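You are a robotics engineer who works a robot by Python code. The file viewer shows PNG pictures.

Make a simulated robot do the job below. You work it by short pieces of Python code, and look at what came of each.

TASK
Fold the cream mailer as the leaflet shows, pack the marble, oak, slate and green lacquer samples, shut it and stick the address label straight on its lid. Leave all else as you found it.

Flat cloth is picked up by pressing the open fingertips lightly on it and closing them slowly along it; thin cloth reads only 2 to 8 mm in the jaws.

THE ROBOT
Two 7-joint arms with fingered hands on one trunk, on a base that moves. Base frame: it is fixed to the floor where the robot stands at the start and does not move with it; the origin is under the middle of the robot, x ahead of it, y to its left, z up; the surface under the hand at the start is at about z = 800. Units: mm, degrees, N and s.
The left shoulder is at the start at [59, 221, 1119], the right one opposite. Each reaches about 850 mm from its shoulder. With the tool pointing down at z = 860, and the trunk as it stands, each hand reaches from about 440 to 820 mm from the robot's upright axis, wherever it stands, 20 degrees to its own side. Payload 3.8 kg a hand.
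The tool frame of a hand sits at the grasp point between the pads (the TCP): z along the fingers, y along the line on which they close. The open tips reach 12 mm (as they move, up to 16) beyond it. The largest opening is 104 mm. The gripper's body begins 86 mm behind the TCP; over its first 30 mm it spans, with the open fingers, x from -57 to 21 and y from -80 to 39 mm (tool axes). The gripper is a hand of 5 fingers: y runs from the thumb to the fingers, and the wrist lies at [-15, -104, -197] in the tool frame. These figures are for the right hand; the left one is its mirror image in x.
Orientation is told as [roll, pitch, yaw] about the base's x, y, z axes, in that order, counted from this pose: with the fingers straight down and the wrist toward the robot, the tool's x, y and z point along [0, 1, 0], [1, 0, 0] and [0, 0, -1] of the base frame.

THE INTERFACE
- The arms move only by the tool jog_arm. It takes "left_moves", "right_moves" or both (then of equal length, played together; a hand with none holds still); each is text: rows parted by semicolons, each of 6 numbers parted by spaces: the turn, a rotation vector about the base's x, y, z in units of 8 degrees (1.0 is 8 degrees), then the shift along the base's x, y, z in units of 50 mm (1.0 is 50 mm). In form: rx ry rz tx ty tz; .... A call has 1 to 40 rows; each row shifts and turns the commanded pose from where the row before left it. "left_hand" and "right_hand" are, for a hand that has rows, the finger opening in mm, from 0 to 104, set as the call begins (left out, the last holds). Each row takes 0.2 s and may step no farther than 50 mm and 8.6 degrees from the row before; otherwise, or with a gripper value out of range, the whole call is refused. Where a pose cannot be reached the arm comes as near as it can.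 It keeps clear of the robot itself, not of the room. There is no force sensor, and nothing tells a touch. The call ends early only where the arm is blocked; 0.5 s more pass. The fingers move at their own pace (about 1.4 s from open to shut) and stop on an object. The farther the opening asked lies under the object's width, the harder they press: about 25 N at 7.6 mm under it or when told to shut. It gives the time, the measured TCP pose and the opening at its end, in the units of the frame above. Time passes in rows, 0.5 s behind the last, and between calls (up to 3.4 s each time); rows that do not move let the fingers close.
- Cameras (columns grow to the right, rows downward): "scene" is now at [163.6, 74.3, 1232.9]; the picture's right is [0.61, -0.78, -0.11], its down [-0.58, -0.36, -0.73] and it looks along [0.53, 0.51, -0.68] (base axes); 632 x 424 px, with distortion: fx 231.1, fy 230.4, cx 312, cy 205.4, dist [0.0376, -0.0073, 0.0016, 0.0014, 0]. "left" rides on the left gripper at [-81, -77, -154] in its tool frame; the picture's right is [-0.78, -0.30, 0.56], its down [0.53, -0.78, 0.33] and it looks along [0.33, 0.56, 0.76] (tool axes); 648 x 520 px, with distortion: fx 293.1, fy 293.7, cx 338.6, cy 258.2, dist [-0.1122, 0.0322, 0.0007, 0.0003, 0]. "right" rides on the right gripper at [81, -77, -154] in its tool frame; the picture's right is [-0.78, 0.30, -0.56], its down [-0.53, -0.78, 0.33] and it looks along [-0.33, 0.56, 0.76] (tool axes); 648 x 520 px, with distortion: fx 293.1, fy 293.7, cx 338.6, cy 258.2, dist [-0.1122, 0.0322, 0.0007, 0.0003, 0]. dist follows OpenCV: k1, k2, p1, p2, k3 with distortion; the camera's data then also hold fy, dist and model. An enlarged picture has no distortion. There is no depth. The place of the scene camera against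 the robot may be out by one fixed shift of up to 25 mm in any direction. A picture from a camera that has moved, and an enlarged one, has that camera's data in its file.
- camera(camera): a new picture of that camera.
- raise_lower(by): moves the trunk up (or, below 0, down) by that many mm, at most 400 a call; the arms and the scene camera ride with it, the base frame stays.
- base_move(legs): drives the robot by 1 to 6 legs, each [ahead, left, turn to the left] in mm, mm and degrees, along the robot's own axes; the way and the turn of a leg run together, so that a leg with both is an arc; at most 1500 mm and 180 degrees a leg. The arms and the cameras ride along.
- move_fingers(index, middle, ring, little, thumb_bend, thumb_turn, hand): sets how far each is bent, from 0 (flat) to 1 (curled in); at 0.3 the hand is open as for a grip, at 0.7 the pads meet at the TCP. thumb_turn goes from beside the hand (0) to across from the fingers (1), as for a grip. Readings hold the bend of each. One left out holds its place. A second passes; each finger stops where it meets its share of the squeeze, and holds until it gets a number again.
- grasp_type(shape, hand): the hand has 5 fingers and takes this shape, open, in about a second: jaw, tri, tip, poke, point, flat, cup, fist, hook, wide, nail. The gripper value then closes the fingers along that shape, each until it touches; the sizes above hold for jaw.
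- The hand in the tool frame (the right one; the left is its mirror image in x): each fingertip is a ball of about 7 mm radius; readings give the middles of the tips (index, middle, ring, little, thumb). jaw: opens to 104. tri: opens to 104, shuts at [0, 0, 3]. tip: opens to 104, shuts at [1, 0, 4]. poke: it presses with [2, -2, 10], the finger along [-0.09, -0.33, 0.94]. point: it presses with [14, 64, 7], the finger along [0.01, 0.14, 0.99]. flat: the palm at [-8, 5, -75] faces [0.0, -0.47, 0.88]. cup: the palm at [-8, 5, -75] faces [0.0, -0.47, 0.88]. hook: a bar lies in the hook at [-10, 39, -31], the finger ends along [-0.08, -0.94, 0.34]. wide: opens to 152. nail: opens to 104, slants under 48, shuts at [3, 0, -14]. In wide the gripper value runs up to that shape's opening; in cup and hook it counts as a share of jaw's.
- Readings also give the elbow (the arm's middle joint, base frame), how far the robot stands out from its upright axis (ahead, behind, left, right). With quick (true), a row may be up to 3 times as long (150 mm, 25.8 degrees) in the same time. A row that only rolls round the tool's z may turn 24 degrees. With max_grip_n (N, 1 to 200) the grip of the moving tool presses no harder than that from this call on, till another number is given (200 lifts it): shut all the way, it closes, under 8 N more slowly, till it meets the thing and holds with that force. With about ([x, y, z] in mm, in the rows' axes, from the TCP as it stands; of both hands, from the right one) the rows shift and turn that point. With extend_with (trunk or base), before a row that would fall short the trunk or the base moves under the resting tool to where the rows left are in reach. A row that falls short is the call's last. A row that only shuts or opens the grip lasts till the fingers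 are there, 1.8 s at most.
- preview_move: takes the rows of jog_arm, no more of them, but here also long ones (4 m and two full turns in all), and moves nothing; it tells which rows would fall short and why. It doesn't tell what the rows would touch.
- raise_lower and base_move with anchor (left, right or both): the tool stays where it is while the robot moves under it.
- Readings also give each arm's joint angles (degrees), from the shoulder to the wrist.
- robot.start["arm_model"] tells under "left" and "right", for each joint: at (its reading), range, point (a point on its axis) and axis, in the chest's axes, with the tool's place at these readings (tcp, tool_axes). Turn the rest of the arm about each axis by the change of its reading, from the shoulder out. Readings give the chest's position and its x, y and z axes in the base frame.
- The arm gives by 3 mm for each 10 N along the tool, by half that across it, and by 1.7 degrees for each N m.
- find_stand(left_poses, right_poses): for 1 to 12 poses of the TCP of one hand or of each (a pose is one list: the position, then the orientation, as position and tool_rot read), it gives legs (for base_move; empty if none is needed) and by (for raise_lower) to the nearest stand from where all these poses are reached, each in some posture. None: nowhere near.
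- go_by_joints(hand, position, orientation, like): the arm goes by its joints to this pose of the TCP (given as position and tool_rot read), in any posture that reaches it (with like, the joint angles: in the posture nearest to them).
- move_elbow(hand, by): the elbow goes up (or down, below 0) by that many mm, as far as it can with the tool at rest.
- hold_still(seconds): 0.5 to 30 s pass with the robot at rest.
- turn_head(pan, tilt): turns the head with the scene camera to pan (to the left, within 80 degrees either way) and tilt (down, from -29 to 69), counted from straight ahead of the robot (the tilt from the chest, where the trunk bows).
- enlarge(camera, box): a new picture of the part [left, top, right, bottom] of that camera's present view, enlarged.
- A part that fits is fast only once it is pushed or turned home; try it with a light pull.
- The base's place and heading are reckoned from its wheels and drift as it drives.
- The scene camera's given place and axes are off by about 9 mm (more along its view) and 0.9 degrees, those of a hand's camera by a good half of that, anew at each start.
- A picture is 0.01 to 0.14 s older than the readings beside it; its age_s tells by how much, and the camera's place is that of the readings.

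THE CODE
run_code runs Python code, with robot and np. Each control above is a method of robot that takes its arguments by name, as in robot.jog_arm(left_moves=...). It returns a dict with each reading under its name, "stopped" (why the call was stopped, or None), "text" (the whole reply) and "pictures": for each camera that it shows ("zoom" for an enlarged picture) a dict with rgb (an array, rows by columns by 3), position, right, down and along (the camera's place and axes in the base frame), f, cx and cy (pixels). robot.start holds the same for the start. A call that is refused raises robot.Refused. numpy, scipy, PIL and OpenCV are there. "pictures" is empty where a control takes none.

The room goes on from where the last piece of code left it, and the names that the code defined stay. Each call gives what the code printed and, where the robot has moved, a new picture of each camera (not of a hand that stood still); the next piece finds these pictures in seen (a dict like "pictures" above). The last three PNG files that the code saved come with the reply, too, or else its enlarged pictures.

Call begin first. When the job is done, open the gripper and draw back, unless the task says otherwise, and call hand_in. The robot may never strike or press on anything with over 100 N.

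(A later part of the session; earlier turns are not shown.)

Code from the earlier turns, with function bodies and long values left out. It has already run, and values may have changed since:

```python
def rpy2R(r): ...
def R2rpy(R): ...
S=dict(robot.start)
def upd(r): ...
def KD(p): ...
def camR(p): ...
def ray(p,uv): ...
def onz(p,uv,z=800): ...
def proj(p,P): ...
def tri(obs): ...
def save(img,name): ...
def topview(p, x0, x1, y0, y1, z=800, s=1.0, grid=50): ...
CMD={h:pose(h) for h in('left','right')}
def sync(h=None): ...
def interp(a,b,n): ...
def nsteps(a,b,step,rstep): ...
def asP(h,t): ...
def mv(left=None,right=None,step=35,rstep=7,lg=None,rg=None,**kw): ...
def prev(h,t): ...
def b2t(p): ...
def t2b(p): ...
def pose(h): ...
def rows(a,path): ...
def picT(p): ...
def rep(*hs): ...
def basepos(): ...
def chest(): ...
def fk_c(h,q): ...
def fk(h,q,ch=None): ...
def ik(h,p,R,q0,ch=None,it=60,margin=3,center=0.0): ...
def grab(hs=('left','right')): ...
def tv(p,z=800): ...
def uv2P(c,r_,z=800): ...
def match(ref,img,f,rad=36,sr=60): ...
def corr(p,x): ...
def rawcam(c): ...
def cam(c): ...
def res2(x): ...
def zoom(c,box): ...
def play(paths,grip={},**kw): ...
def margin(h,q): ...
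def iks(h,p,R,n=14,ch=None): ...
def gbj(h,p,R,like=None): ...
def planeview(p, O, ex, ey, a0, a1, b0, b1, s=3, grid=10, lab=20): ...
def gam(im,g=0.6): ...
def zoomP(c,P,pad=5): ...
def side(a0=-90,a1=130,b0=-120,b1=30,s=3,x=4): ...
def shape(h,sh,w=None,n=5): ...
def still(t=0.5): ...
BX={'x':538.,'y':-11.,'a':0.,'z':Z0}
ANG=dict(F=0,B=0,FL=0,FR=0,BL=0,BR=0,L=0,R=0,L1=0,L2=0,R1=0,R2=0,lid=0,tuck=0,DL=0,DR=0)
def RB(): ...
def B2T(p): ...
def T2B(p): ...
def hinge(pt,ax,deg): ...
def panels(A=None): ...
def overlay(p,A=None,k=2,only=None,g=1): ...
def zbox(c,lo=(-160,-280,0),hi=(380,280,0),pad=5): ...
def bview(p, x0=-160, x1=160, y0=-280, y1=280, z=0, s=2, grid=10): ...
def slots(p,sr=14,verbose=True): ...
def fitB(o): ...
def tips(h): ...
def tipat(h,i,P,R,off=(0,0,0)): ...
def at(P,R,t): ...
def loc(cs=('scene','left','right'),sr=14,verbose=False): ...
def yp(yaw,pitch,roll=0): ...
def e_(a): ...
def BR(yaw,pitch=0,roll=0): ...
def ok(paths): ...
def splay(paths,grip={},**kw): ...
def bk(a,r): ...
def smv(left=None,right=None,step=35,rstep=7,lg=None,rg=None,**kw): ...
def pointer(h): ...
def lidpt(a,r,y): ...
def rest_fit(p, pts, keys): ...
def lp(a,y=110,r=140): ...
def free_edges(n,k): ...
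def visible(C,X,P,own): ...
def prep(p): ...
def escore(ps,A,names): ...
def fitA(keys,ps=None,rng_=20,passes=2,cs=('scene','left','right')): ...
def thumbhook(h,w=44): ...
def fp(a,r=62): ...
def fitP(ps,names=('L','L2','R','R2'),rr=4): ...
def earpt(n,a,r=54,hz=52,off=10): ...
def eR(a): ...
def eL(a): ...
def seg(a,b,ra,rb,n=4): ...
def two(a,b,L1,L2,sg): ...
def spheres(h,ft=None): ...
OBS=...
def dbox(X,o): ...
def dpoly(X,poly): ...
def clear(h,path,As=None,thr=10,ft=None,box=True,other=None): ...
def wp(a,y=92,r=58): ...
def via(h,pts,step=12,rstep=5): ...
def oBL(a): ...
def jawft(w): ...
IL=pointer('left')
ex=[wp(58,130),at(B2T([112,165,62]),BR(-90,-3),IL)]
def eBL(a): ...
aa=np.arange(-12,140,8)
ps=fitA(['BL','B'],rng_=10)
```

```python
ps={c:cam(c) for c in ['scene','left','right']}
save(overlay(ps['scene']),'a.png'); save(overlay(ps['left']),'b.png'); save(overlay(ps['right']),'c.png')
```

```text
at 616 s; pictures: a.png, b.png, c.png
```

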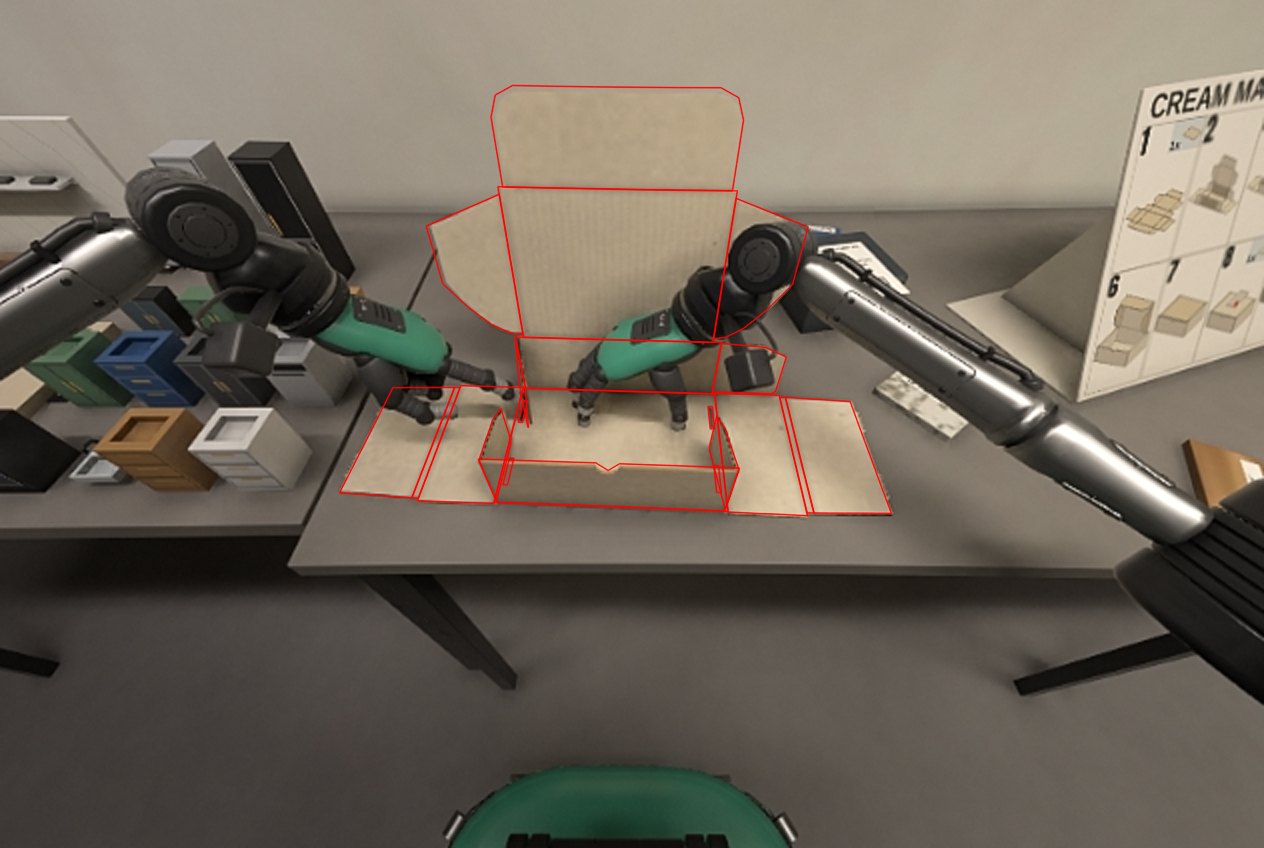

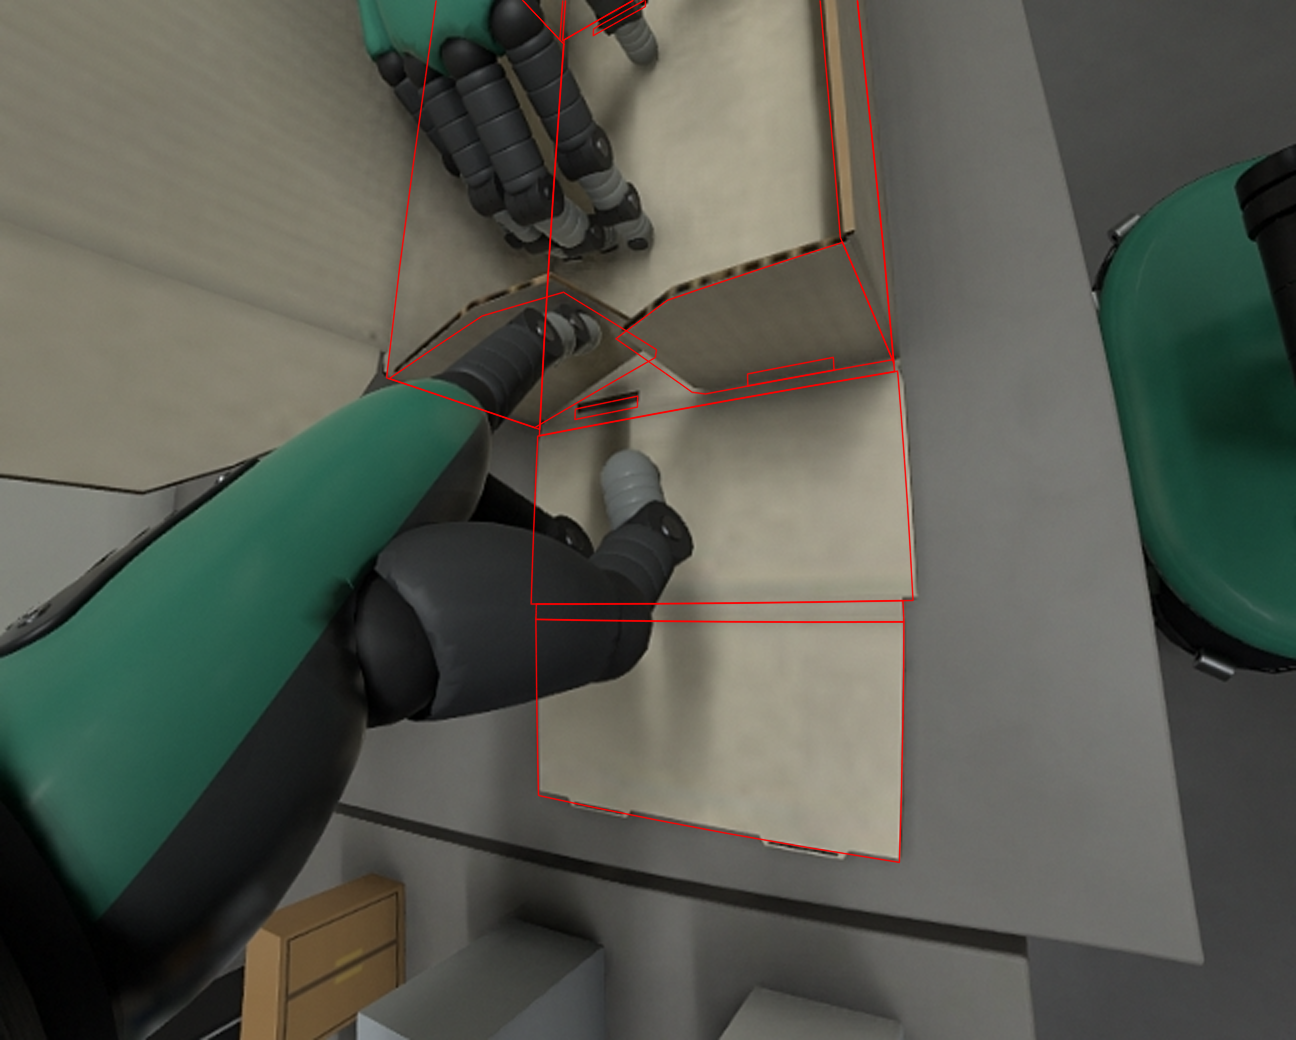

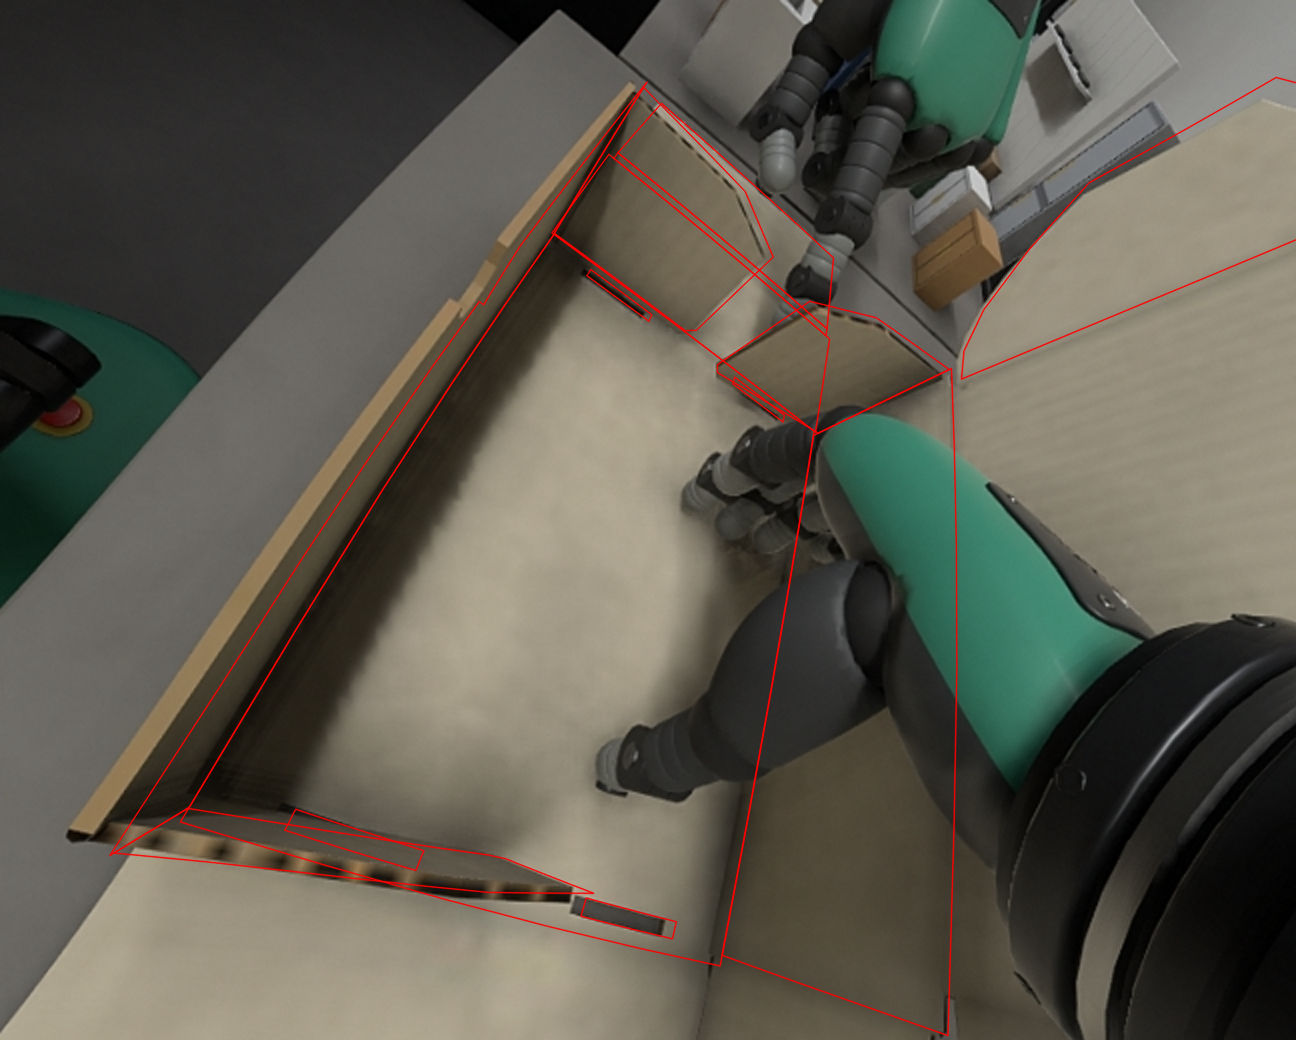

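```python
splay({'left':[eBL(a) for a in np.arange(114,136,3)]});still(0.6);rep()
ps={c:cam(c) for c in ['scene','left','right']}
ANG['BL']=128
fitA(['B','BL'],ps=list(ps.values()),rng_=12)
save(overlay(ps['scene']),'a.png'); save(overlay(ps['left']),'b.png'); save(overlay(ps['right']),'c.png')
```

```text
left [510.5 163.  841.6] [  0.3  13.6 -64.5] err [-0.9  0.7  1.3] [-0.2 -0.4 -0.2] w 52.4 q [ 56  51 -46 107  75 -81 -21]
left [510.6 163.3 841.5] [  0.4  13.7 -64.5] err [-0.8  0.9  1.2] [-0.1 -0.5 -0.2] w 52.2 q [ 56  51 -46 107  75 -81 -21]
right [530.  -33.6 813.2] [-0.4 -0.4 83.7] err [0.7 0.7 5. ] [ 0.4 -0.4  0.1] w 86.8 q [ 59  30 -54  93  77 -72 -38]
{'B': 78.0, 'BL': 129.0}
at 620 s; pictures: scene, left, a.png, b.png, c.png
```

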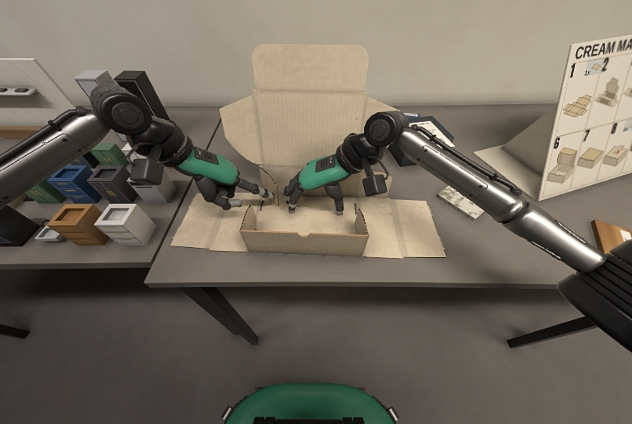

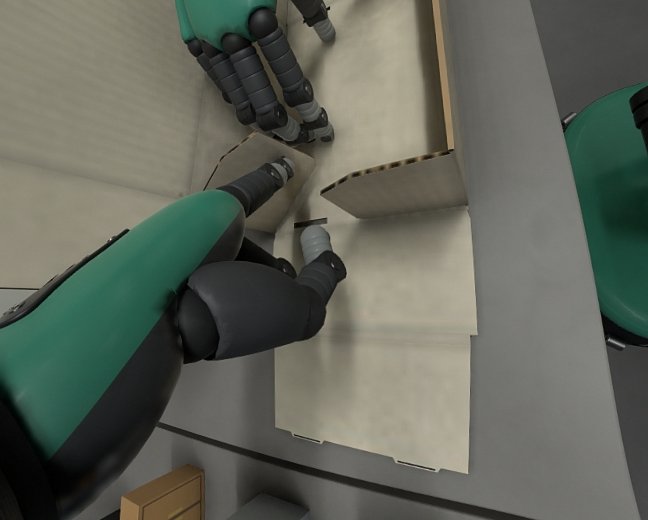

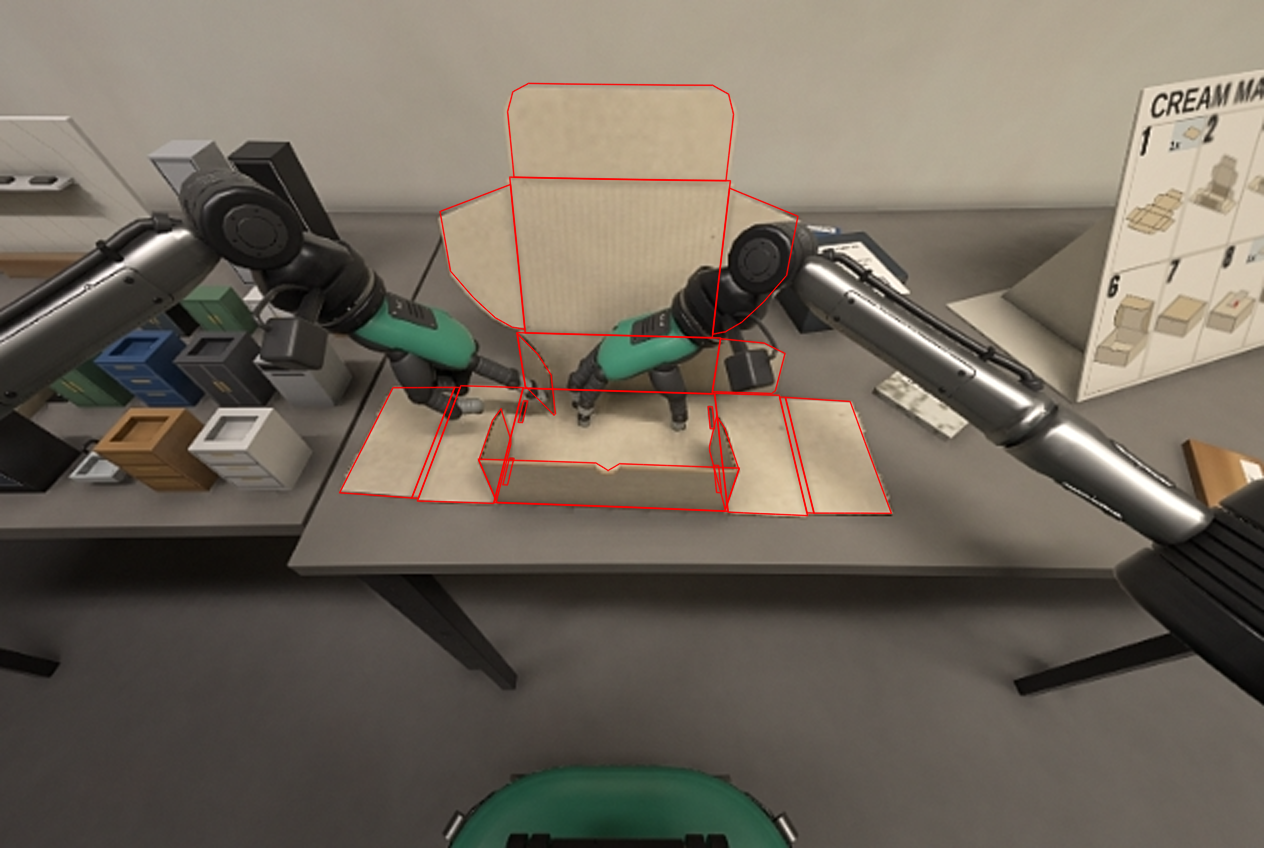

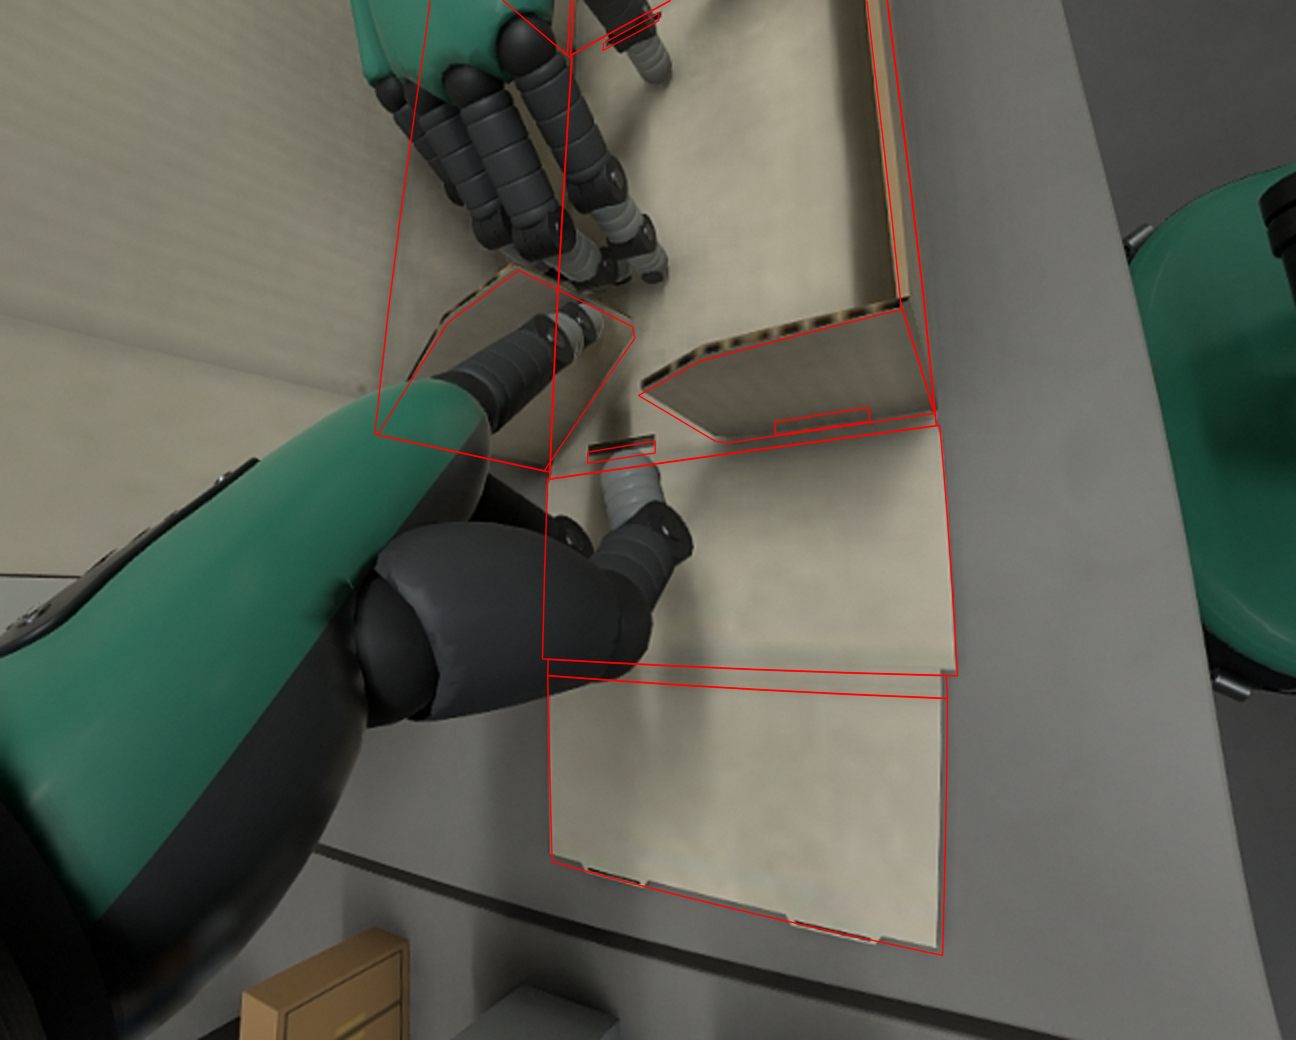

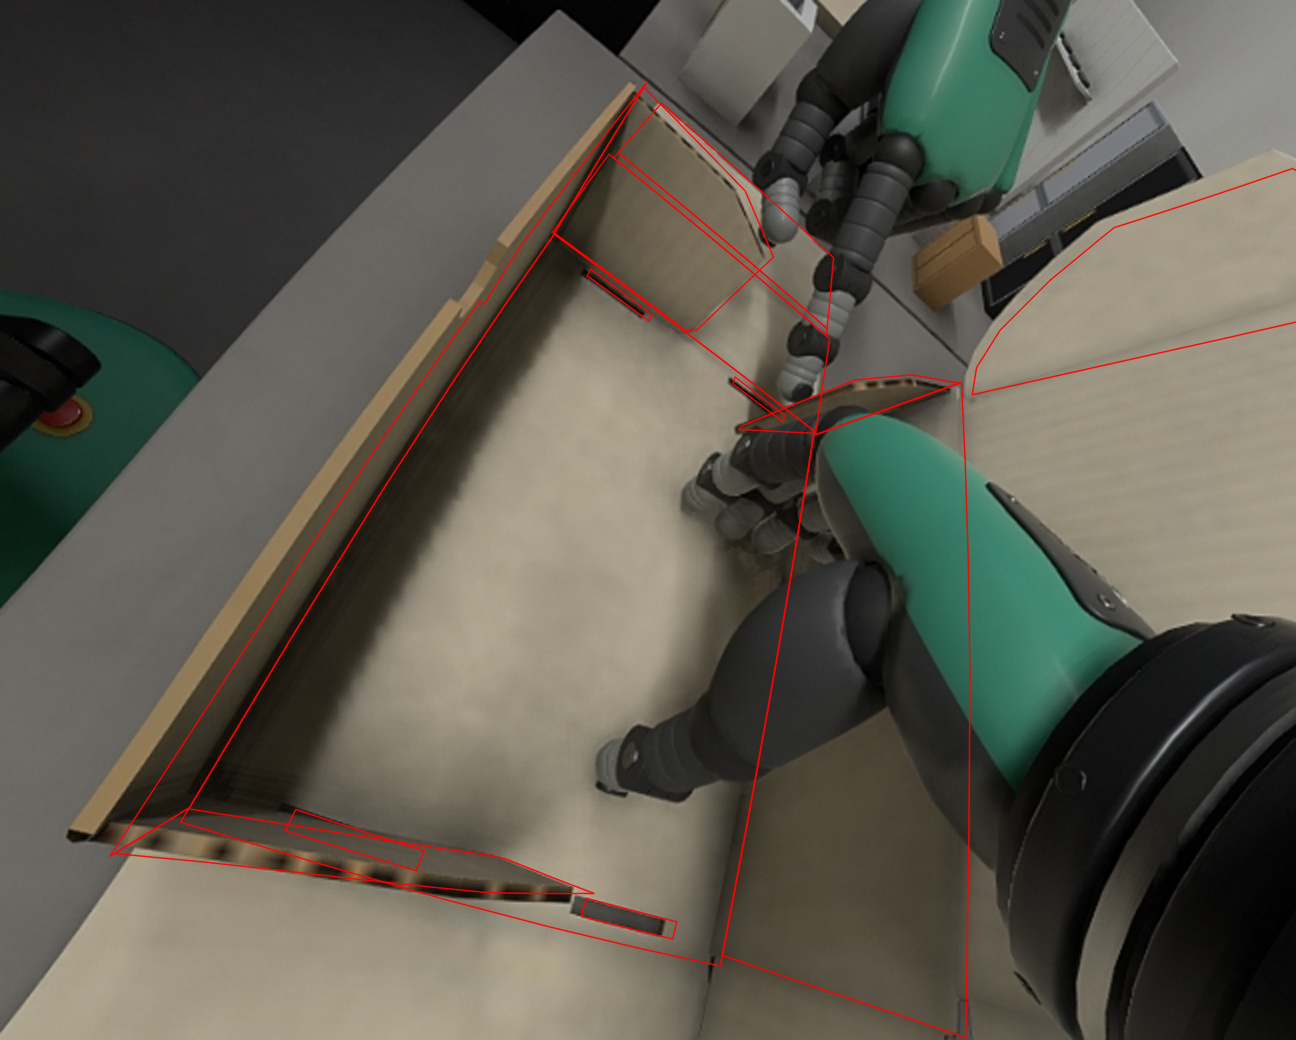

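```python
ANG['B']=85
splay({'left':[eBL(a) for a in np.arange(129,70,-6)]});still(0.6);rep('left')
ps={c:cam(c) for c in ['scene','left','right']}
ANG['BL']=90;ANG['lid']=0
fitA(['B','BL','lid'],ps=list(ps.values()),rng_=12)
save(overlay(ps['scene']),'a.png'); save(overlay(ps['left']),'b.png'); save(overlay(ps['right']),'c.png')
```

```text
left [532.8 221.9 839.2] [  0.2   7.9 -78.5] err [-1.7  0.2  0.8] [-0.3 -0.3 -0.1] w 52.8 q [ 54  54 -41  96  88 -82 -50]
left [532.4 222.2 839.3] [  0.5   8.1 -78.5] err [-2.1  0.6  0.9] [-0.1 -0.5 -0.2] w 52.8 q [ 54  54 -41  96  88 -81 -49]
{'B': 75.0, 'BL': 98.0, 'lid': 3.6}
at 623 s; pictures: scene, left, a.png, b.png, c.png
```

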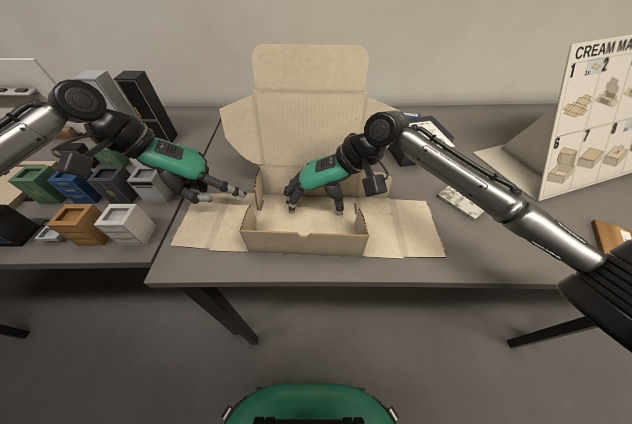

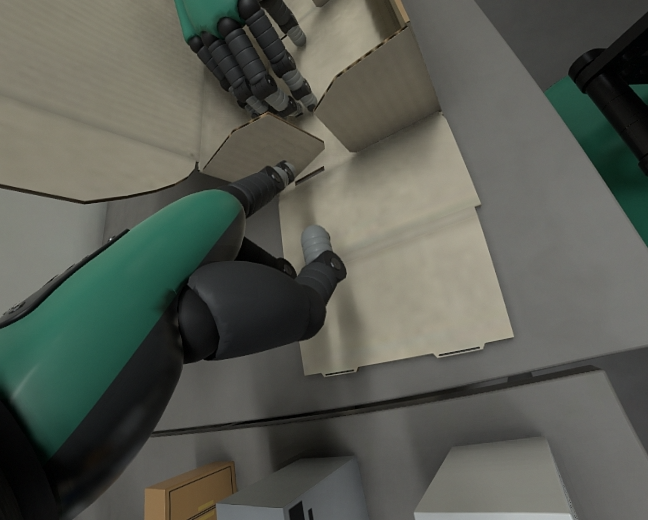

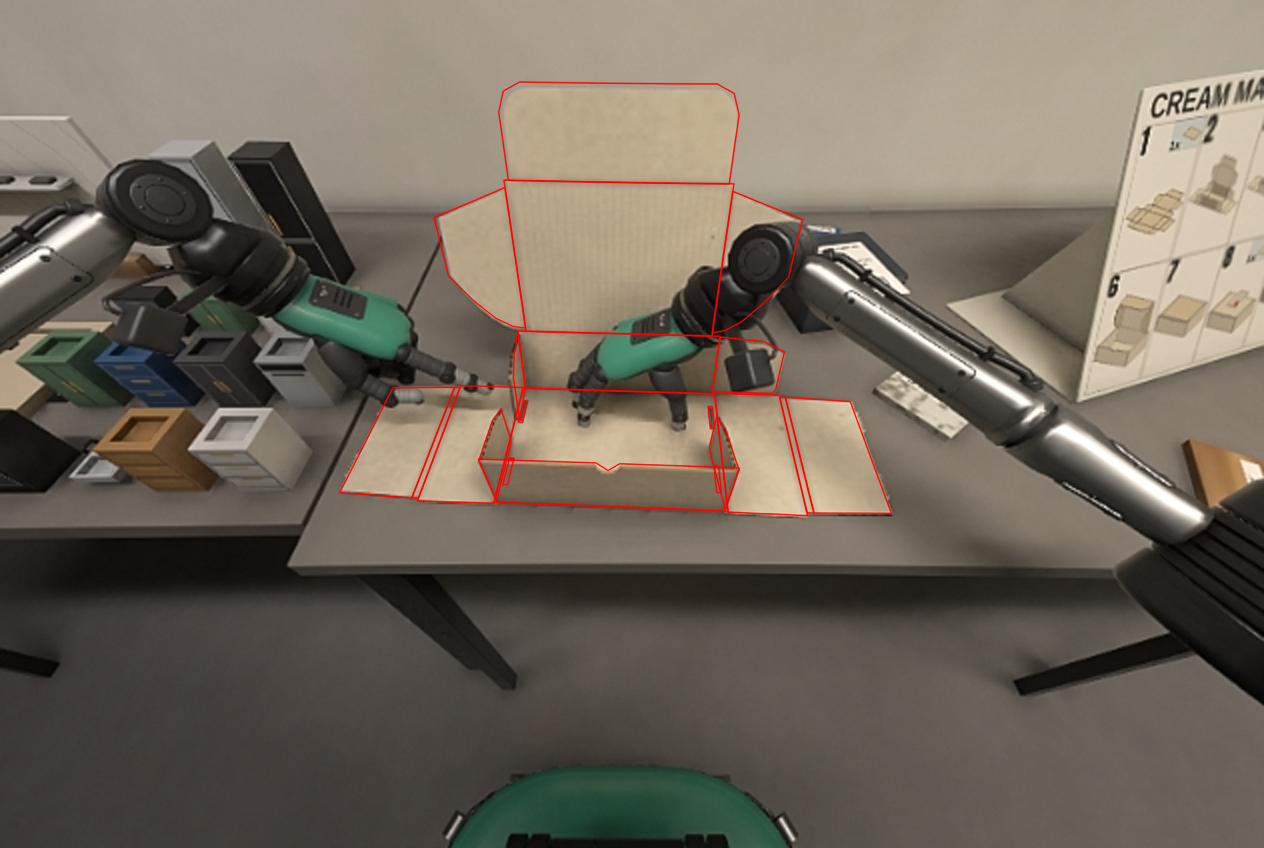

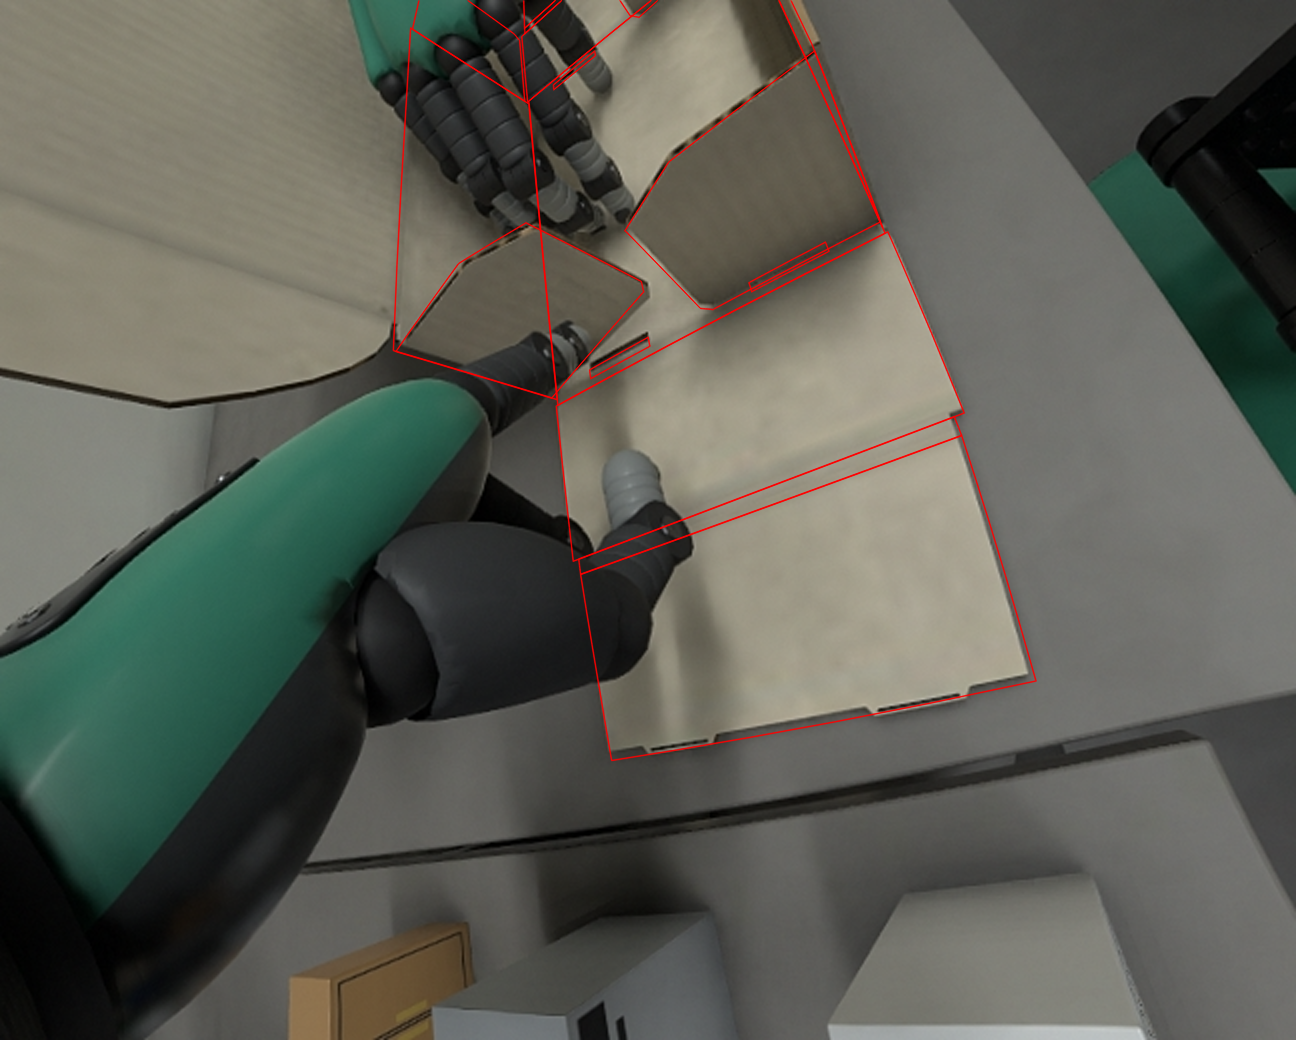

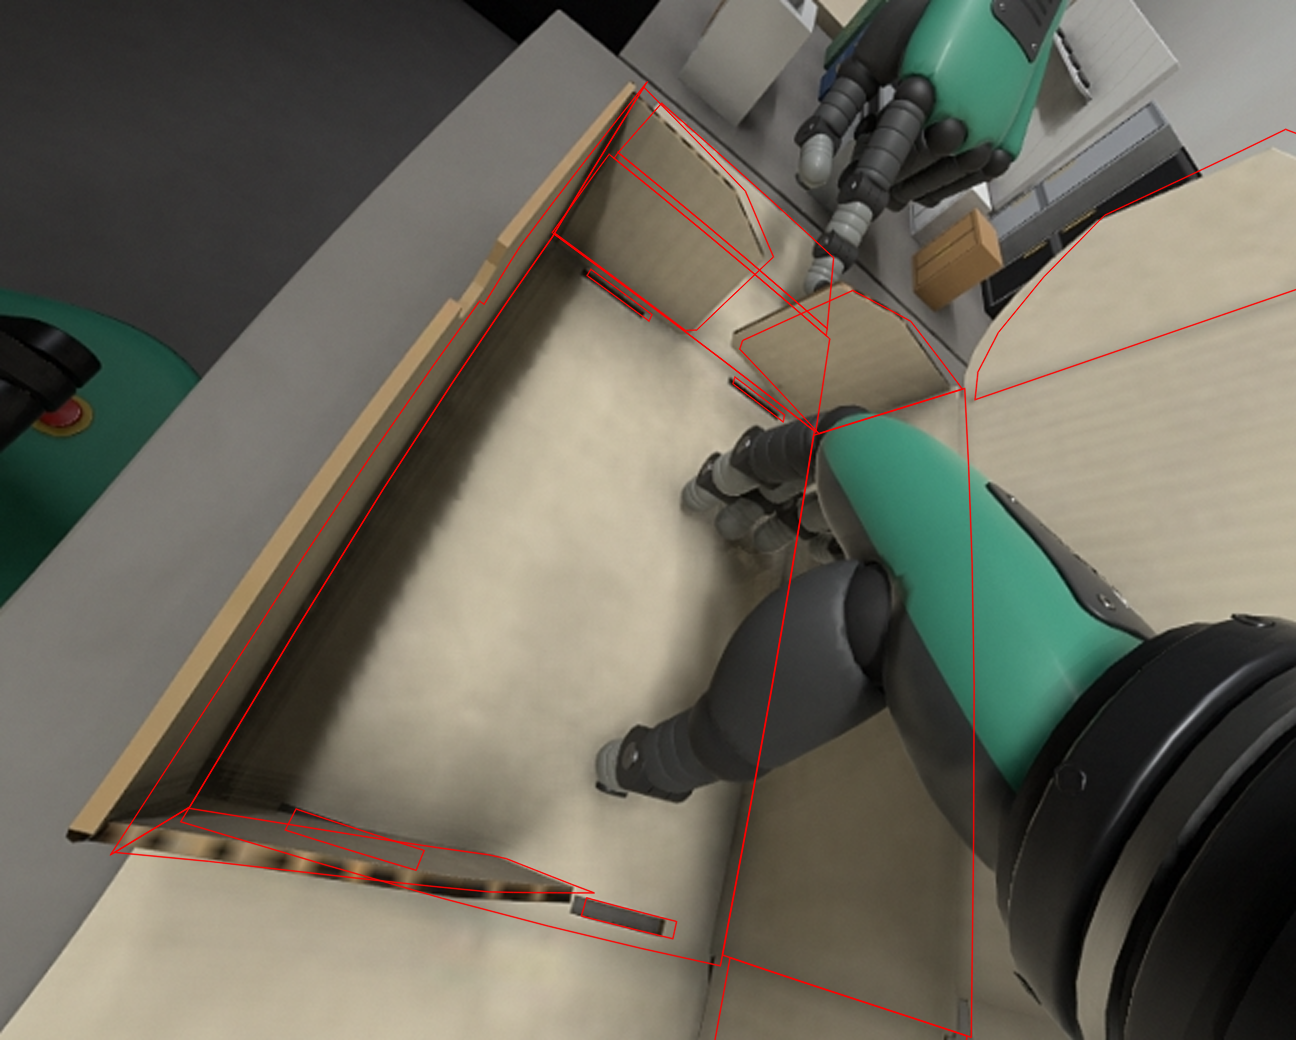

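```python
ANG.update(B=77,lid=-1,BL=96)
pl=via('left',[(CMD['left'][0]+[-10,10,50],CMD['left'][1]),(B2T([-10,230,130]),BR(-80,0))],step=20)
pr=via('right',[(B2T([18,-22,30]),BR(86)),(B2T([10,-22,125]),BR(86)),(B2T([-10,-200,135]),BR(82))],step=20)
clear('left',pl);clear('right',pr)
splay({'left':pl});splay({'right':pr});rep()
shape('left','jaw',90)
IR=pointer('right');print(IR)
```

```text
clear left {}
clear right {'index/base': (4, 0), 'middle/base': (5, 0), 'thumb/base': (5, 0), 'index/table': (8, 0), 'ring/base': (8, 0), 'little/B': (8, 0), 'thumb/table': (9, 0), 'middle/table': (10, 0)}
left [505.  217.9 935.3] [  0.3  -0.1 -82.4] err [-1.8 -0.9  1.1] [-0.1 -0.3  0. ] w 52.8 q [ 57  60 -33 102 102 -86 -49]
right [ 488.9 -210.8  937.5] [-0.2  0.  79.6] err [ 0.1 -0.  -1.7] [-0.  -0.2  0. ] w 90.4 q [ 56  60 -35 110  99 -83 -40]
left [507.1 221.3 935.2] [  0.2  -0.1 -82.4] err [0.2 2.4 1. ] [-0.1 -0.2  0. ] w 52.8 q [ 57  60 -34 102 102 -86 -49]
right [ 488.9 -210.8  937.5] [-0.2  0.  79.6] err [ 0.1 -0.  -1.7] [-0.  -0.2  0. ] w 90.4 q [ 56  60 -35 110  99 -83 -40]
[[11.9, 99.1, -26.7], [-10.8, -7.5, -57.0], [-24.8, -10.3, -61.6], [-37.6, -9.5, -67.0], [18.0, 31.3, -27.4]] [0.0, 1.0, 1.0, 1.0, 0.98, 0.87]
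[ 11.9  99.1 -26.7]
at 635 s; pictures: scene, right, left
```

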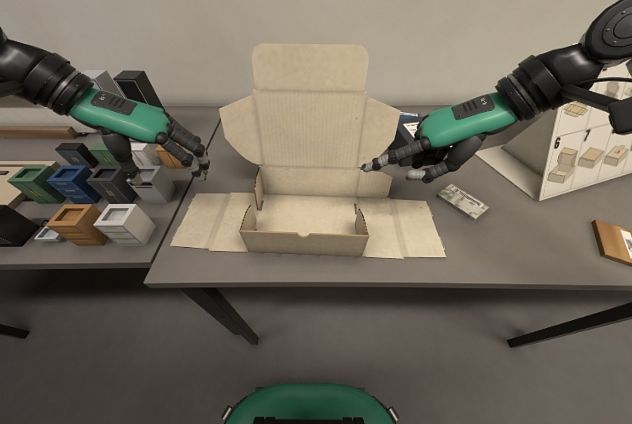

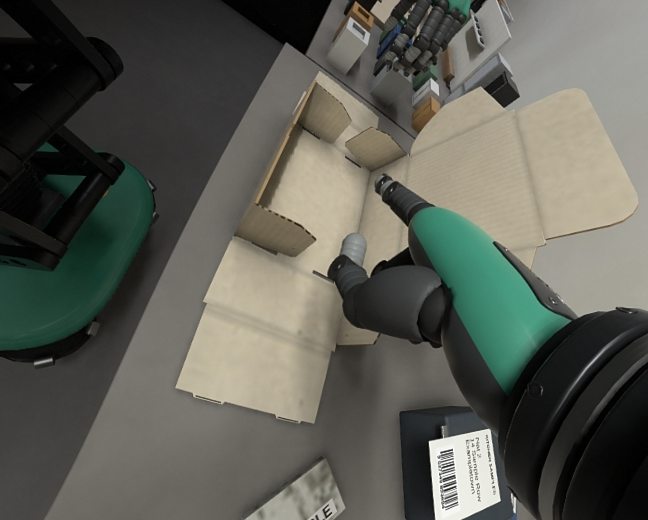

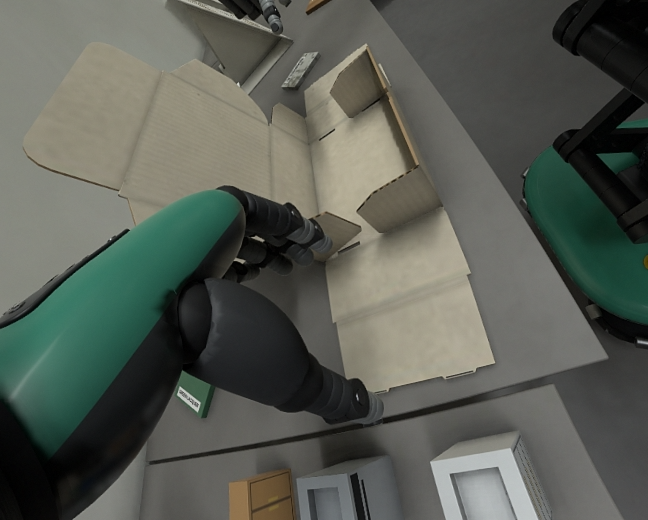

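```python
ps={c:cam(c) for c in ['scene','left','right']}
fitP([prep(p) for p in ps.values()])
fitA(['B','lid','BL','FL','FR','F','DL','DR'],ps=list(ps.values()),rng_=8)
print(BX)
save(overlay(ps['scene']),'a.png'); save(overlay(ps['left']),'b.png'); save(overlay(ps['right']),'c.png')
IR=np.array([11.5,96,-25.])
def eBR(a):
    hz=np.interp(a,[0,40,90,135],[28,30,40,28])
    return at(B2T(earpt('BR',a,r=54,hz=hz)),BR(np.interp(a,[0,60,110],[95,82,62]),np.interp(a,[30,100],[-2,14])),IR)
print(OBS)
aa=np.arange(-15,137,8)
HL=(B2T([23,22,4]),BR(-86))
clear('right',[eBR(a) for a in aa],As=[{'BR':max(a,0)} for a in aa],other=HL)
for a in aa[::3]: print(a,T2B(eBR(a)[0]).round())
```

```text
box {'x': 505.9, 'y': -13.9, 'a': -2.8, 'z': 804.2}
{'B': 78.0, 'lid': -3.0, 'BL': 95.0, 'FL': 89.0, 'FR': 98.0, 'F': 90.0, 'DL': 12.0, 'DR': -1.0}
{'x': np.float64(505.93621756588897), 'y': np.float64(-13.872008688528105), 'a': np.float64(-2.80620420538391), 'z': np.float64(804.1809212199098)}
{'models': ([670, 505, 835], [230, 200, 35], 0), 'tall': ([825, 445, 890], [35, 60, 90], 0), 'disp': ([752, -302, 840], [55, 58, 40], 11), 'leaflet': ([740, -640, 920], [150, 180, 120], 0), 'table': ([700, 0, 780], [324, 900, 21], 0)}
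clear right {'index/BR': (-2, 18)}
-15 [ 125. -253.   -6.]
9 [ 100. -259.   -1.]
33 [  70. -257.    6.]
57 [  43. -246.   23.]
81 [  16. -226.   40.]
105 [  -3. -200.   46.]
129 [  -1. -177.   38.]
at 635 s; pictures: a.png, b.png, c.png
```

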